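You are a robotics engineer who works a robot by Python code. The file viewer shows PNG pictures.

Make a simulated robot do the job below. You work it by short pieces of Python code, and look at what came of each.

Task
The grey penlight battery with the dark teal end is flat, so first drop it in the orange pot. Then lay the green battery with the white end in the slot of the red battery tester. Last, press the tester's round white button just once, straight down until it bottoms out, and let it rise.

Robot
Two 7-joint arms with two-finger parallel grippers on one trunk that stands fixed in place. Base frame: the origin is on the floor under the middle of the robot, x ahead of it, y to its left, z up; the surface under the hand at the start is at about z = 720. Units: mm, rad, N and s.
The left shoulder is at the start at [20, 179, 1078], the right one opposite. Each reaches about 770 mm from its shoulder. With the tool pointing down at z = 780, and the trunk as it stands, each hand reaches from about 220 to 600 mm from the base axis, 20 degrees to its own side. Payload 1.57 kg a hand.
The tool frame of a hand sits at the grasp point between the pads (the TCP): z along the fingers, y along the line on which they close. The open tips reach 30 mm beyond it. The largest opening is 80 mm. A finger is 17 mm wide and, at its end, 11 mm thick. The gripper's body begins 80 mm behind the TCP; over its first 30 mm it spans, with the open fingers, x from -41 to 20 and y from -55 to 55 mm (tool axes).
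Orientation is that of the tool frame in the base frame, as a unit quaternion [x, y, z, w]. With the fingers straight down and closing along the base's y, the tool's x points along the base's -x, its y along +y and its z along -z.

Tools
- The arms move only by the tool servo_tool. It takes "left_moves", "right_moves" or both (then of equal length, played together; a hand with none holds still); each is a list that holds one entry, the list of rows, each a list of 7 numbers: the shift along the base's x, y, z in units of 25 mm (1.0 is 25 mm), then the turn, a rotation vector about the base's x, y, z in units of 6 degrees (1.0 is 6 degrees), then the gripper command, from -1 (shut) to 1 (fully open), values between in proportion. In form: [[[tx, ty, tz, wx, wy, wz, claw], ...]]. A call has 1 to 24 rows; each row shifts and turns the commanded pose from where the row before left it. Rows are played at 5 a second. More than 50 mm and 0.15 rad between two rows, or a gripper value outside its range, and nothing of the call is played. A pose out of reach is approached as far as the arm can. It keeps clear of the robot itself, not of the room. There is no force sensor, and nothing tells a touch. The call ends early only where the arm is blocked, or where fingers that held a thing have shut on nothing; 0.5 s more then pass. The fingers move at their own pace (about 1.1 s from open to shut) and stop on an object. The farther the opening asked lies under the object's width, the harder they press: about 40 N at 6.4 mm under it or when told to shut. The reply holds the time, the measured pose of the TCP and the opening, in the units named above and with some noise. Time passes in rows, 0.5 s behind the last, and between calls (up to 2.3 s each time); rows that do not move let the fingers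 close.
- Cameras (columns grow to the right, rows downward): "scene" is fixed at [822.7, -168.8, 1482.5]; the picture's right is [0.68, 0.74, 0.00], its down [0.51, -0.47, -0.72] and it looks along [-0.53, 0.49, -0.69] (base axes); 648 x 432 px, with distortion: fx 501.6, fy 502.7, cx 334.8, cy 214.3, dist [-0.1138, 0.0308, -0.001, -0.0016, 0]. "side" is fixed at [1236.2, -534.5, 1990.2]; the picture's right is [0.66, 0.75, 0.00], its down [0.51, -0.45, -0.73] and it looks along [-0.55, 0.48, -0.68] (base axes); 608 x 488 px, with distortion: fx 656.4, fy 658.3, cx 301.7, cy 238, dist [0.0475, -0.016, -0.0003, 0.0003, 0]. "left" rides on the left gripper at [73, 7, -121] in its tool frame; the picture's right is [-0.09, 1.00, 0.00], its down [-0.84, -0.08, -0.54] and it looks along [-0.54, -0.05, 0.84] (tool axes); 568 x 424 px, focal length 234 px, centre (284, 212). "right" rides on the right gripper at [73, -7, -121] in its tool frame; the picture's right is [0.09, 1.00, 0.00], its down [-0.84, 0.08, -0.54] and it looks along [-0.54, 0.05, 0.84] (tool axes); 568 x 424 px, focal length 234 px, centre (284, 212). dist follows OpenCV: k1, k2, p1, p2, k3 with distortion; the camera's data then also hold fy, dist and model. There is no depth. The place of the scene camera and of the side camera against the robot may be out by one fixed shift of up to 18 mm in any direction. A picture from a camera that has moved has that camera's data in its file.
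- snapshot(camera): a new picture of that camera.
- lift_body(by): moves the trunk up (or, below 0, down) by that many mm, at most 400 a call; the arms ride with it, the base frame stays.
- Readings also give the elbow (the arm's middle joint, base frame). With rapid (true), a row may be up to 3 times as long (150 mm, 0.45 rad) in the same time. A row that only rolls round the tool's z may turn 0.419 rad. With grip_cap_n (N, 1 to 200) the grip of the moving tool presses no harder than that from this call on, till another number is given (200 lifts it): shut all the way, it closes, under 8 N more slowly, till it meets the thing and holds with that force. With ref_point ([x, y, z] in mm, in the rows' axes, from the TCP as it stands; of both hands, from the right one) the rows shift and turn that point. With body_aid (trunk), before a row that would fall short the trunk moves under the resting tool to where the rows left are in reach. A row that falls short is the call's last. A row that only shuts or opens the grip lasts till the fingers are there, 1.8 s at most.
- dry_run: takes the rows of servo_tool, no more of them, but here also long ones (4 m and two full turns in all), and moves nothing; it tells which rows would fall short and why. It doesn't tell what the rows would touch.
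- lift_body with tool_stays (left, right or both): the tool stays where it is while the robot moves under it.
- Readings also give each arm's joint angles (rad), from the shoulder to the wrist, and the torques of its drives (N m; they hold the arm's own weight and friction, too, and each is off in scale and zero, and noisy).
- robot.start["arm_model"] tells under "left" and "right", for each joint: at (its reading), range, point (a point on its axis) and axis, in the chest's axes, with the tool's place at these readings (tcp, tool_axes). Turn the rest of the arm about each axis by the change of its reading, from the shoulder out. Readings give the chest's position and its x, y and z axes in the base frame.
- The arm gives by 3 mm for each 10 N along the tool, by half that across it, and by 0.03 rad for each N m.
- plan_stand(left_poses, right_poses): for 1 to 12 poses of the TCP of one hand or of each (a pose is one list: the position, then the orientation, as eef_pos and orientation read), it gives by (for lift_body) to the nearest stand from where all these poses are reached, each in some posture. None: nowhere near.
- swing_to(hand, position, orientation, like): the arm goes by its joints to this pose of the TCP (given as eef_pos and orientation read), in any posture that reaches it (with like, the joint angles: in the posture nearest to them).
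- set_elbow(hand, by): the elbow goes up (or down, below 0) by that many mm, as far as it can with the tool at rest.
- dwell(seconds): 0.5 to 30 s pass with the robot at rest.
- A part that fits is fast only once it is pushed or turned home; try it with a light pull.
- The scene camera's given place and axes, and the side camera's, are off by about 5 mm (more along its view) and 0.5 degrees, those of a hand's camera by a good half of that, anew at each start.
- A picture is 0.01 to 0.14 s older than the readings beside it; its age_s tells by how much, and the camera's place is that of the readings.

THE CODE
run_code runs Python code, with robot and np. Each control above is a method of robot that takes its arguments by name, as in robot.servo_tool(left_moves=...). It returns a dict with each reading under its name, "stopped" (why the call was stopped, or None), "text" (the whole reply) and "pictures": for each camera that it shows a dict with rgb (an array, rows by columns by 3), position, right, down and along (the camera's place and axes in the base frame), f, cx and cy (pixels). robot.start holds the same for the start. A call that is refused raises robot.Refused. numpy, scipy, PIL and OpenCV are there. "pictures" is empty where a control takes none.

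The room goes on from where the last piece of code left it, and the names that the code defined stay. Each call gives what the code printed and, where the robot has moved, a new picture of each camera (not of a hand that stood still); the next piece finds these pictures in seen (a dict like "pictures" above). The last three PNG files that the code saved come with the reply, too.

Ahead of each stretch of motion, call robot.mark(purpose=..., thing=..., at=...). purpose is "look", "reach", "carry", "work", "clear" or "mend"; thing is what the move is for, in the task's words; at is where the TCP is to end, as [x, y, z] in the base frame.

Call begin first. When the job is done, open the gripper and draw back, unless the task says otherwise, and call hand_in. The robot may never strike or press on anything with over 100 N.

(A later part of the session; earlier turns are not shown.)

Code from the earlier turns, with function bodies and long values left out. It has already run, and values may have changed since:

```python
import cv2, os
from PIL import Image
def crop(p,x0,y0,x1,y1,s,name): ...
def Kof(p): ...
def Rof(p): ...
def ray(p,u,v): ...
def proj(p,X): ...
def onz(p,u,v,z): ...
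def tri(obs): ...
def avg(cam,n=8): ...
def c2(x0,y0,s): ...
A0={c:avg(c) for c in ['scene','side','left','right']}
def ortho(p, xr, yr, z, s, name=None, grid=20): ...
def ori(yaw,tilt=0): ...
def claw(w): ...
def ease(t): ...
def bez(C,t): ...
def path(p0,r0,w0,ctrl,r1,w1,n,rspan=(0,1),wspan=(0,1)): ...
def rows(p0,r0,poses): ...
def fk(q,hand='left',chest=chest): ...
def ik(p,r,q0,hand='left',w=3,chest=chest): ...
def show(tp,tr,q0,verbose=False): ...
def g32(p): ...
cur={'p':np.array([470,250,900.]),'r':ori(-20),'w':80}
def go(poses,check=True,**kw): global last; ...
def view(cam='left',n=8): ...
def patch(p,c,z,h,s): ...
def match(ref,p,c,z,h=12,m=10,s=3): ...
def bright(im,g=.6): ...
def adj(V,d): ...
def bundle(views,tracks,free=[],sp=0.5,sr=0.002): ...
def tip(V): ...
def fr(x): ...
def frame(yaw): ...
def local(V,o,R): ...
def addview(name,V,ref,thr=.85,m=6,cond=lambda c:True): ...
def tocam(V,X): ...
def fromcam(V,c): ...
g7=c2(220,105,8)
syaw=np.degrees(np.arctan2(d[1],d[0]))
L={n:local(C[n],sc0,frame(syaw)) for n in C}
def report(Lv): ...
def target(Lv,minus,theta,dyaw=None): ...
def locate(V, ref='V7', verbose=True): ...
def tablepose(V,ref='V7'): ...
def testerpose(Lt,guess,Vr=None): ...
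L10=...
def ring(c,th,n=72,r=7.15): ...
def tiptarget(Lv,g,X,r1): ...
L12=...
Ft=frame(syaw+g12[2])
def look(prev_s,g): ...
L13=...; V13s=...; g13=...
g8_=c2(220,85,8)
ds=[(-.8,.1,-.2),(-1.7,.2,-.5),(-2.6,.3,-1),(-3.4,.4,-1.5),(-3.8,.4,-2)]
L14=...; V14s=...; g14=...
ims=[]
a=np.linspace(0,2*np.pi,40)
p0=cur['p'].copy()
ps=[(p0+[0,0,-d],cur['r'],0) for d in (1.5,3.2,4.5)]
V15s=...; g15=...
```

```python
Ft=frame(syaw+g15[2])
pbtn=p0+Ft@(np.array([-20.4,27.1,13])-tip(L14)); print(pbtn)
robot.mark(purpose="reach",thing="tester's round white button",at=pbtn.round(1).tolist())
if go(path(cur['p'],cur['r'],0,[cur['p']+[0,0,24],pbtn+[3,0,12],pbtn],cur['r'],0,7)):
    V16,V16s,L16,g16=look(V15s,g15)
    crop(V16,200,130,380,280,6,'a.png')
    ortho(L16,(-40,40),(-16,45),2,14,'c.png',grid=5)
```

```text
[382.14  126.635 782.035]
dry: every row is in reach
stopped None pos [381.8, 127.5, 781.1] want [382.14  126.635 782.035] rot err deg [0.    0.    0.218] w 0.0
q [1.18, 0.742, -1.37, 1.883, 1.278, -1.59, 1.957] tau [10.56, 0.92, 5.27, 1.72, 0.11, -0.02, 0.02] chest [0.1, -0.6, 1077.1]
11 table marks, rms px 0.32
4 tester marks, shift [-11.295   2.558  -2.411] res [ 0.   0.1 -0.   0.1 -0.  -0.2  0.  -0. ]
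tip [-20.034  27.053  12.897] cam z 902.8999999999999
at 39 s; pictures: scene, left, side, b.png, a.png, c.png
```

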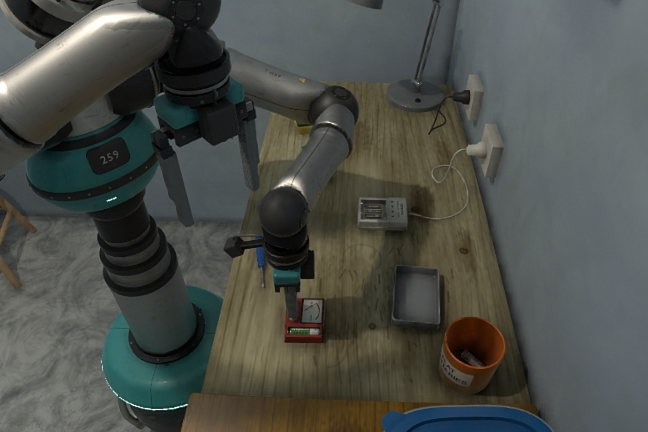

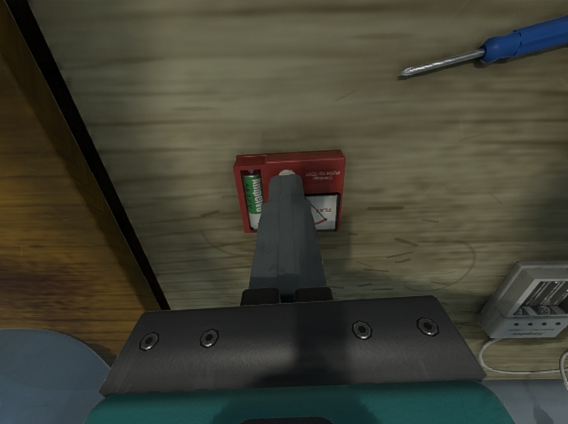

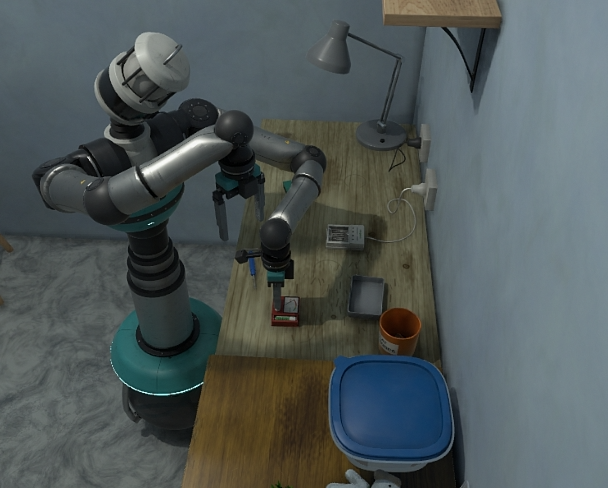

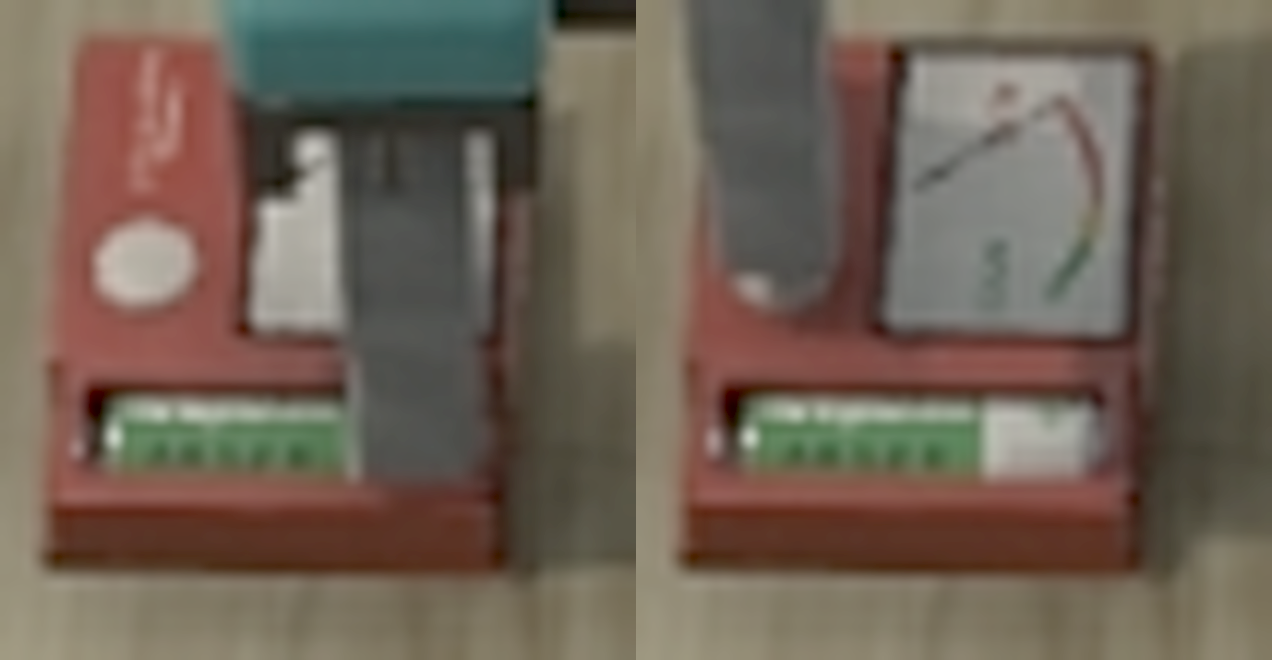

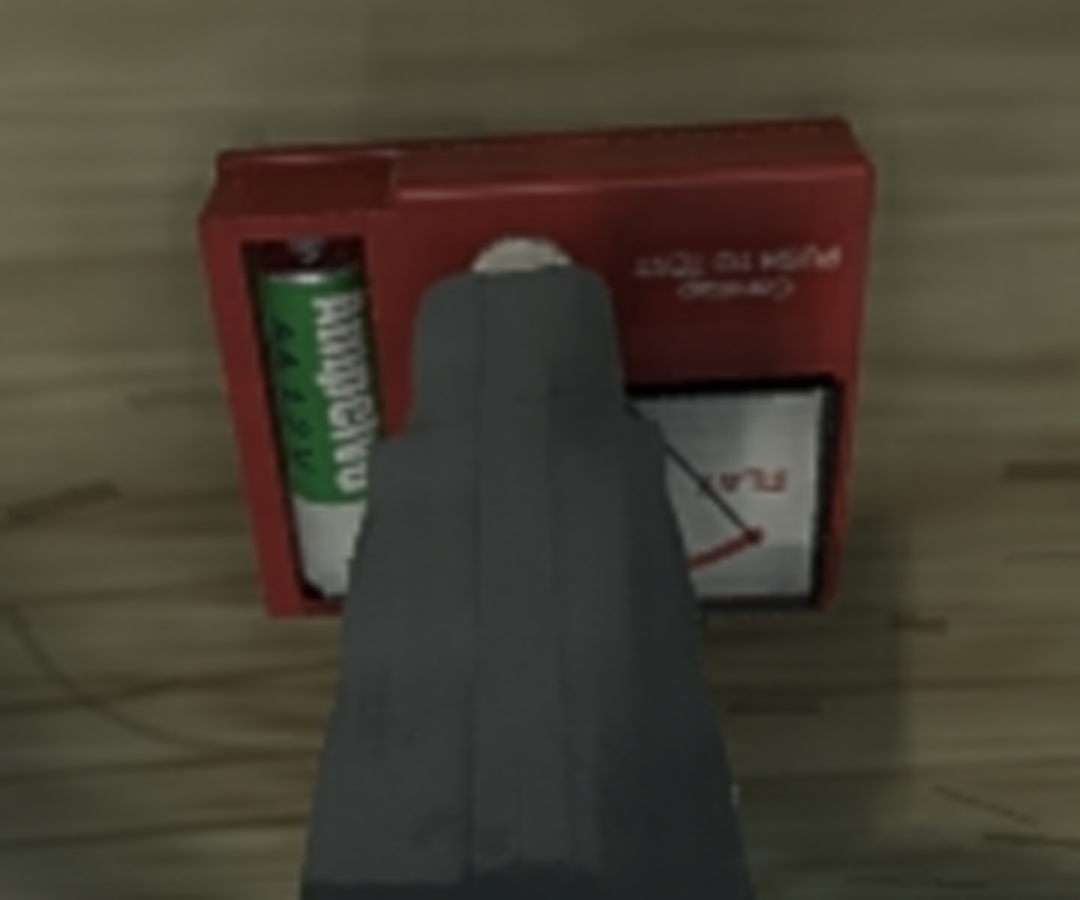

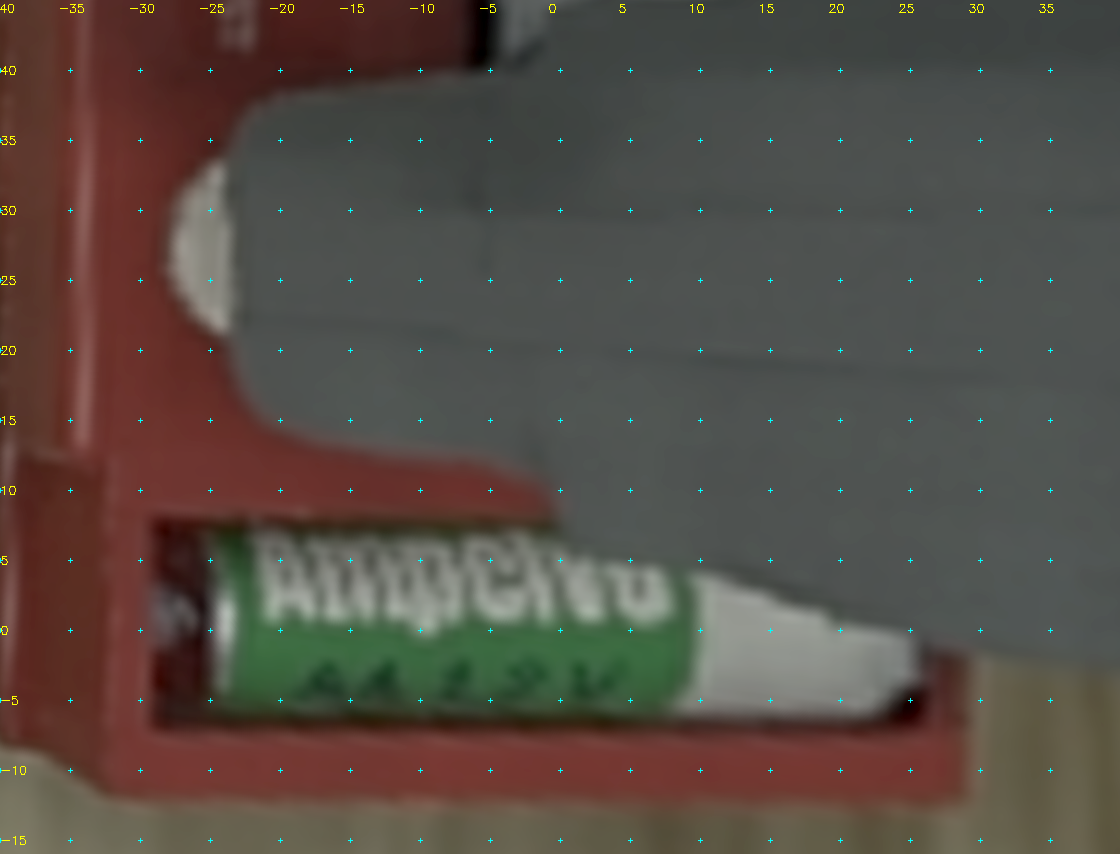

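```python
p0=cur['p'].copy()
ps=[(p0+[0,0,-d],cur['r'],0) for d in (1.5,4.5,8,11,13.5,15.5,17,17.8)]
robot.mark(purpose="work",thing="tester's round white button",at=ps[-1][0].round(1).tolist())
if go(ps):
    V17=view(); V17s=view('scene'); T17=tablepose(V17)
    print('tip',tip(local(T17,np.array([g16[0],g16[1],0]),frame(g16[2]))),'cam z',V17['position'][2])
    crop(V17,200,130,380,280,6,'a.png')
    Image.fromarray(bright(np.hstack([cv2.resize(v['rgb'][295:350,281:334],None,fx=12,fy=12,interpolation=cv2.INTER_CUBIC) for v in (V16s,V17s)]))).save('b.png')
```

```text
dry: every row is in reach
stopped None pos [383.4, 126.4, 769.3] want [382.14  126.635 764.235] rot err deg [ 0.047 -0.105  0.218] w 0.0
q [1.157, 0.737, -1.379, 1.868, 1.253, -1.569, 1.948] tau [6.11, 0.43, 2.42, 0.13, -0.42, 0.73, -0.05] chest [-1.2, -0.1, 1078.4]
8 table marks, rms px 0.61
tip [-19.934  25.933   0.823] cam z 891.1000000000001
at 41 s; pictures: scene, left, side, a.png, b.png
```

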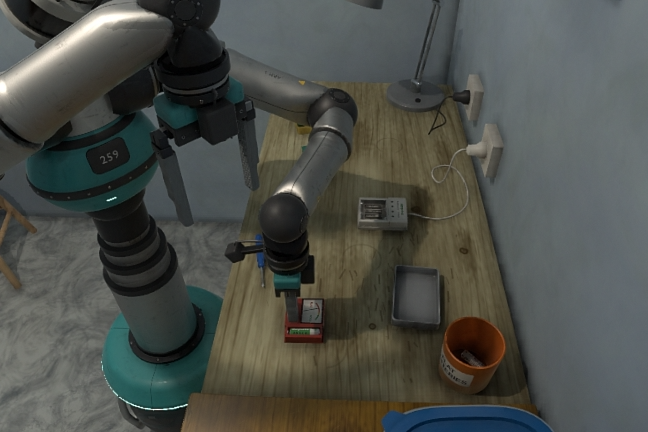

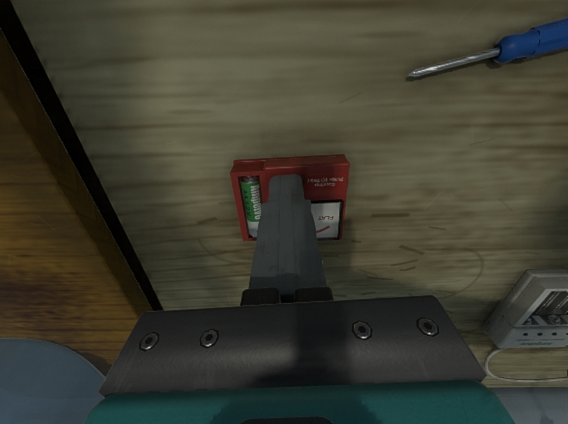

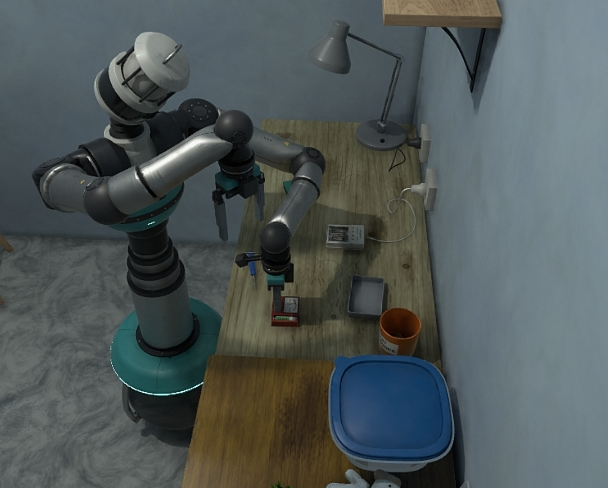

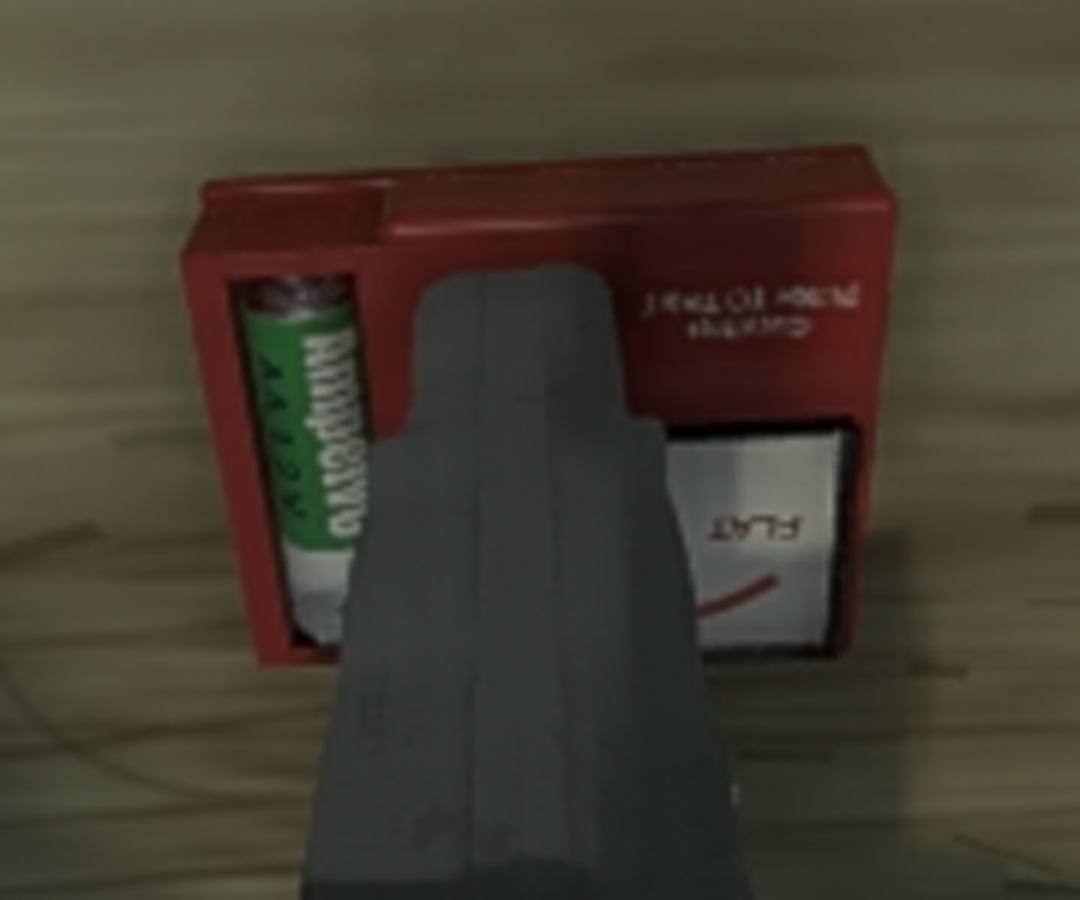

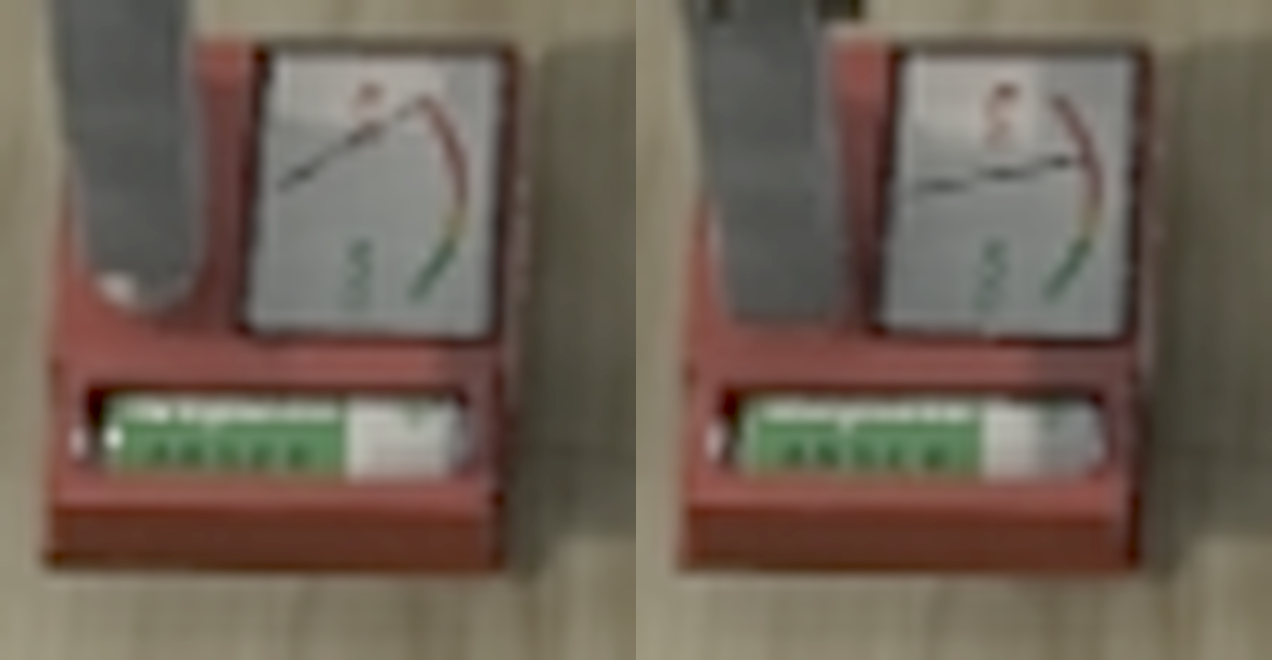

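```python
p0=cur['p'].copy(); end=np.array([360,250,880.])
robot.mark(purpose="clear",thing="tester's round white button",at=end.tolist())
up=[(p0+[0,0,d],cur['r'],0) for d in (3,9,17,26)]
Cc=[up[-1][0],up[-1][0]+[0,0,30],end+[5,-50,-35],end]
ts=[.12,.26,.41,.56,.7,.82,.91,.97,1]
ps=up+[(bez(Cc,t),cur['r'],min(80,80*(i+1)/7)) for i,t in enumerate(ts)]
if go(ps):
    Es=view('scene'); Ed=view('side'); Er=view('right')
    crop(Es,270,215,510,405,5,'a.png')
    Image.fromarray(bright(np.hstack([cv2.resize(v['rgb'][293:350,279:336],None,fx=12,fy=12,interpolation=cv2.INTER_CUBIC) for v in (V15s,Es)]))).save('b.png')
    Image.fromarray(np.hstack([cv2.resize(v['rgb'][0:432,220:540],None,fx=2,fy=2,interpolation=cv2.INTER_CUBIC) for v in (A0['scene'],Es)])).save('c.png')
```

```text
dry: every row is in reach
stopped None pos [359.7, 249.0, 880.3] want [360. 250. 880.] rot err deg [ 0.047 -0.105 -0.142] w 79.7
q [1.316, 1.136, -1.216, 2.021, 1.525, -1.726, 1.703] tau [8.65, 1.79, 5.31, 0.28, 0.01, -0.04, -0.04] chest [0.1, 0.4, 1077.3]
at 44 s; pictures: scene, left, side, a.png, b.png, c.png
```

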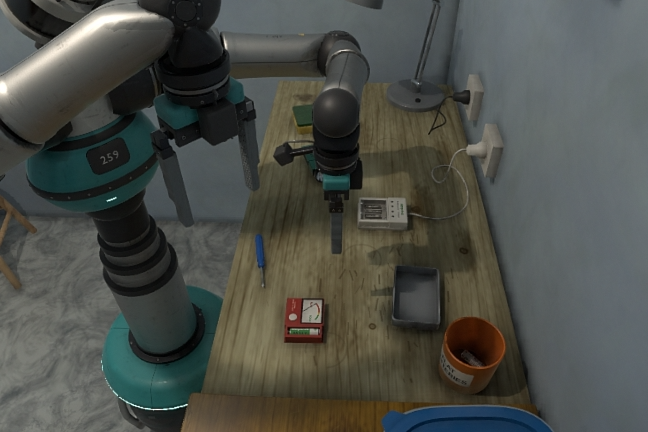

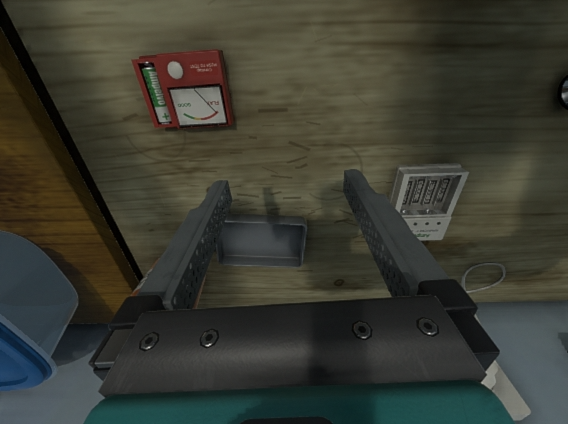

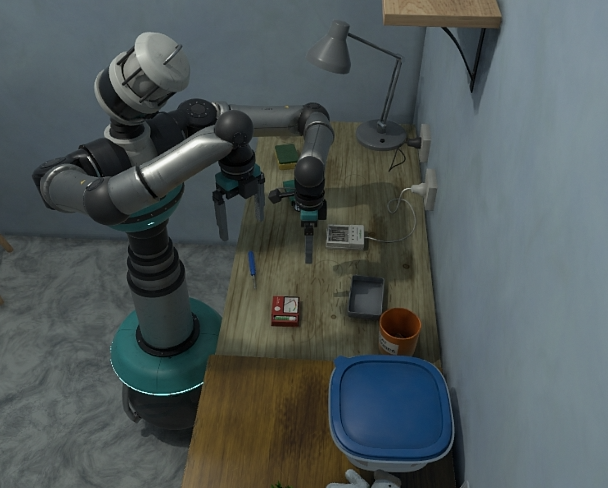

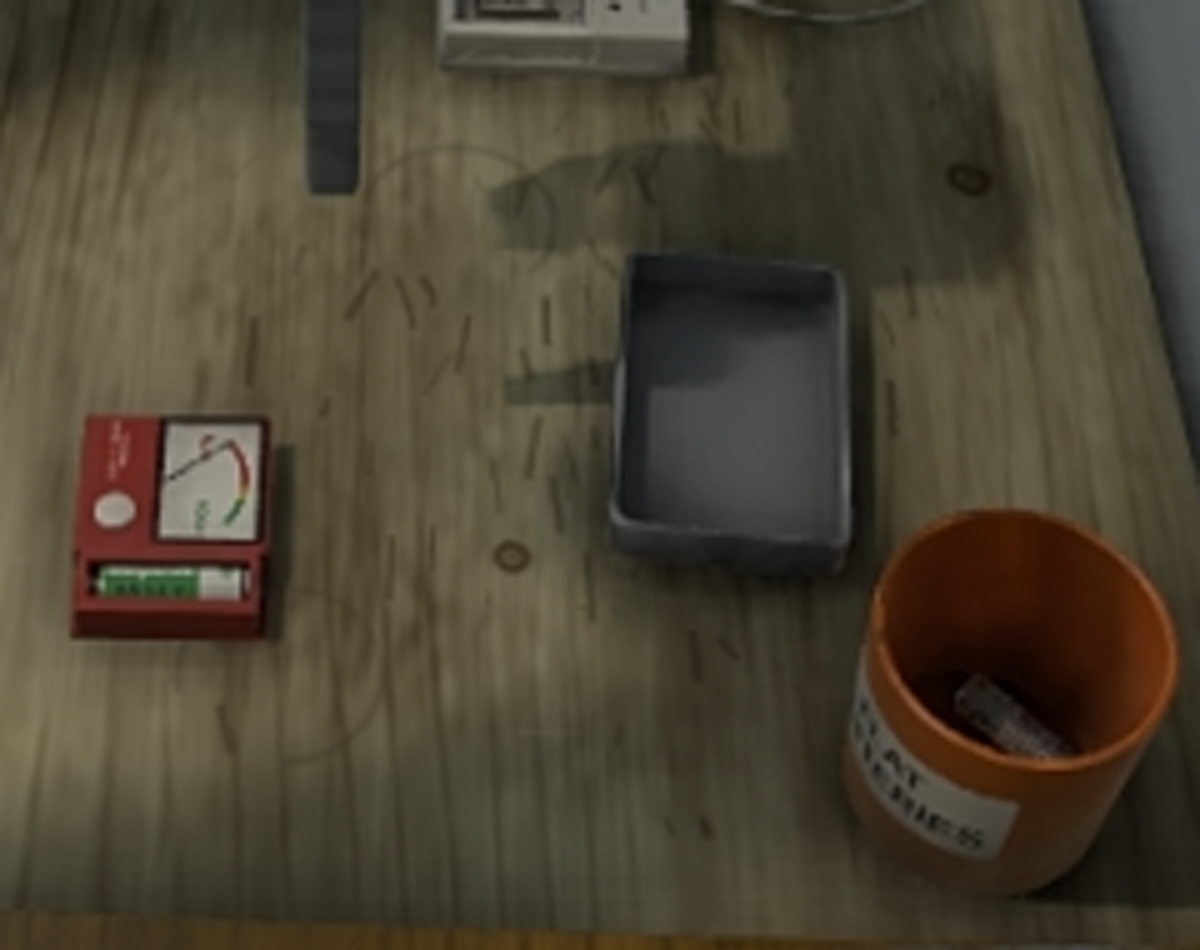

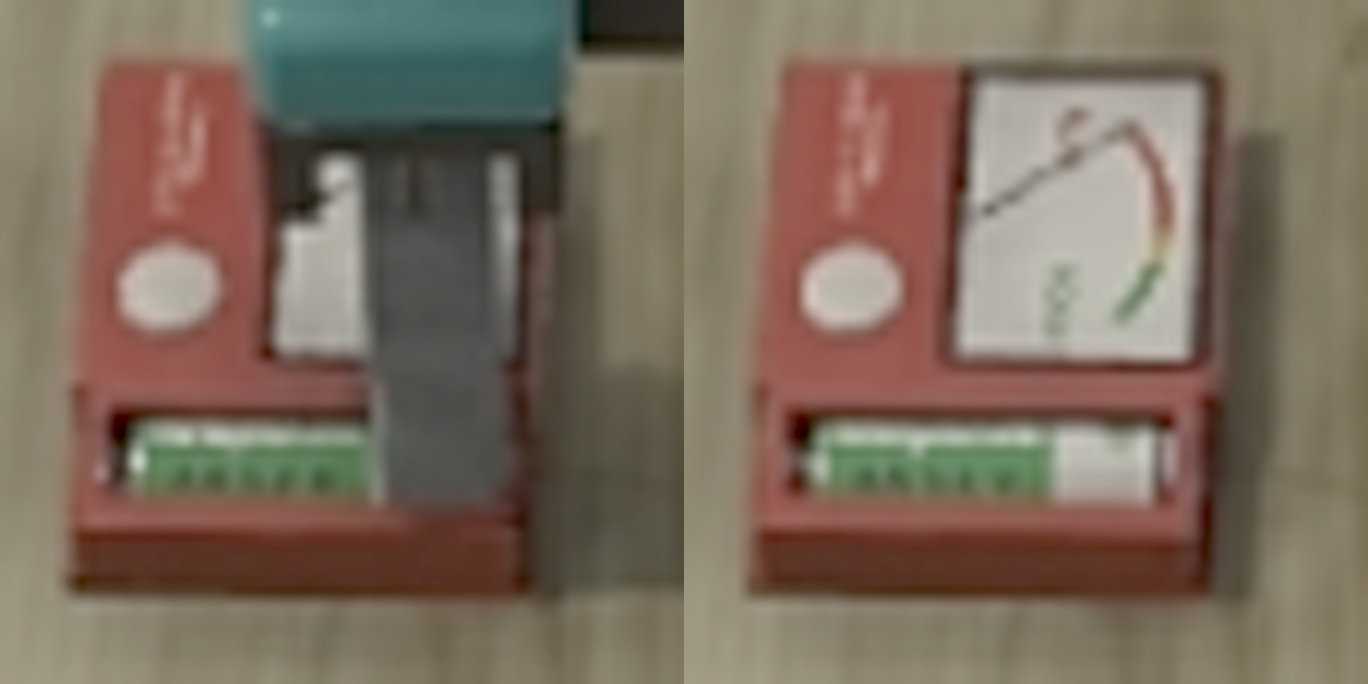

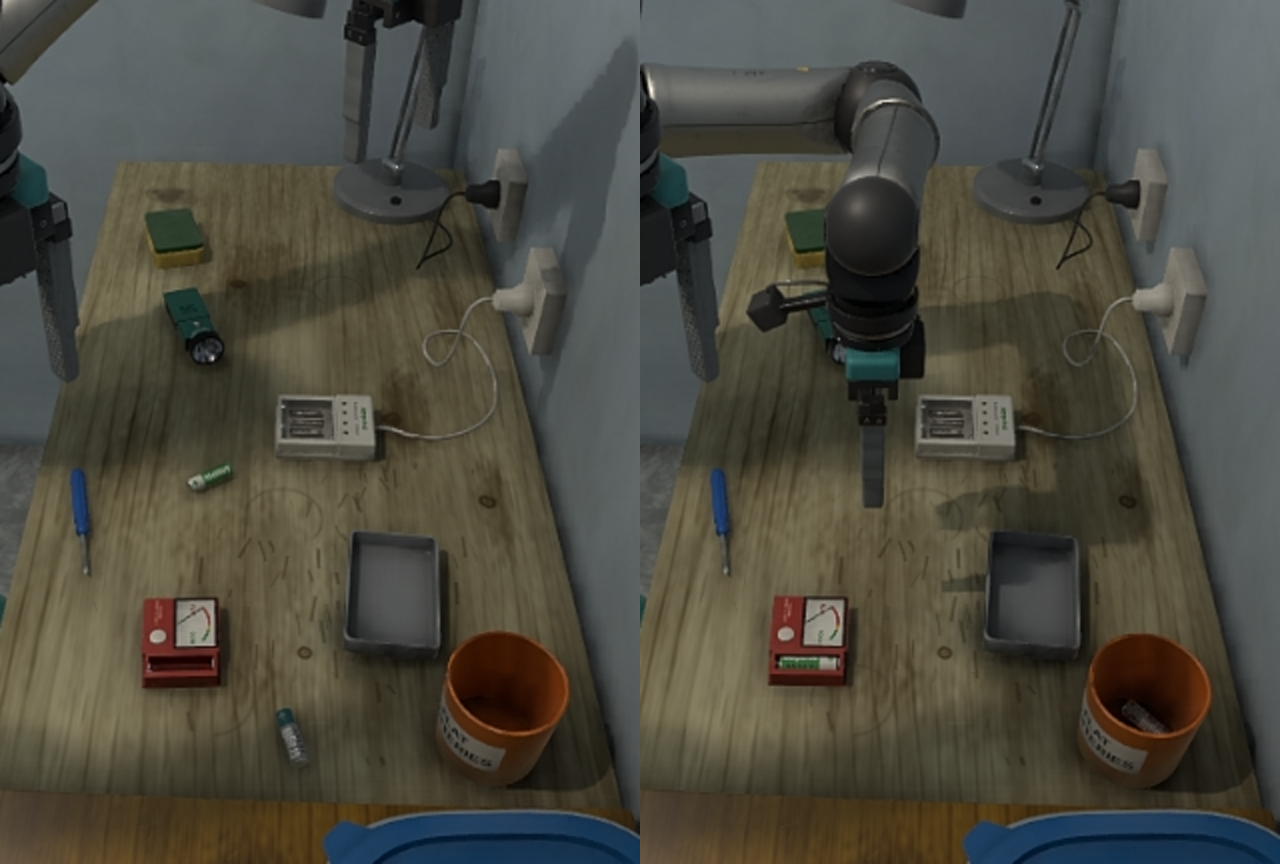

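Request:
hand_in()

```text
Handed in.
```

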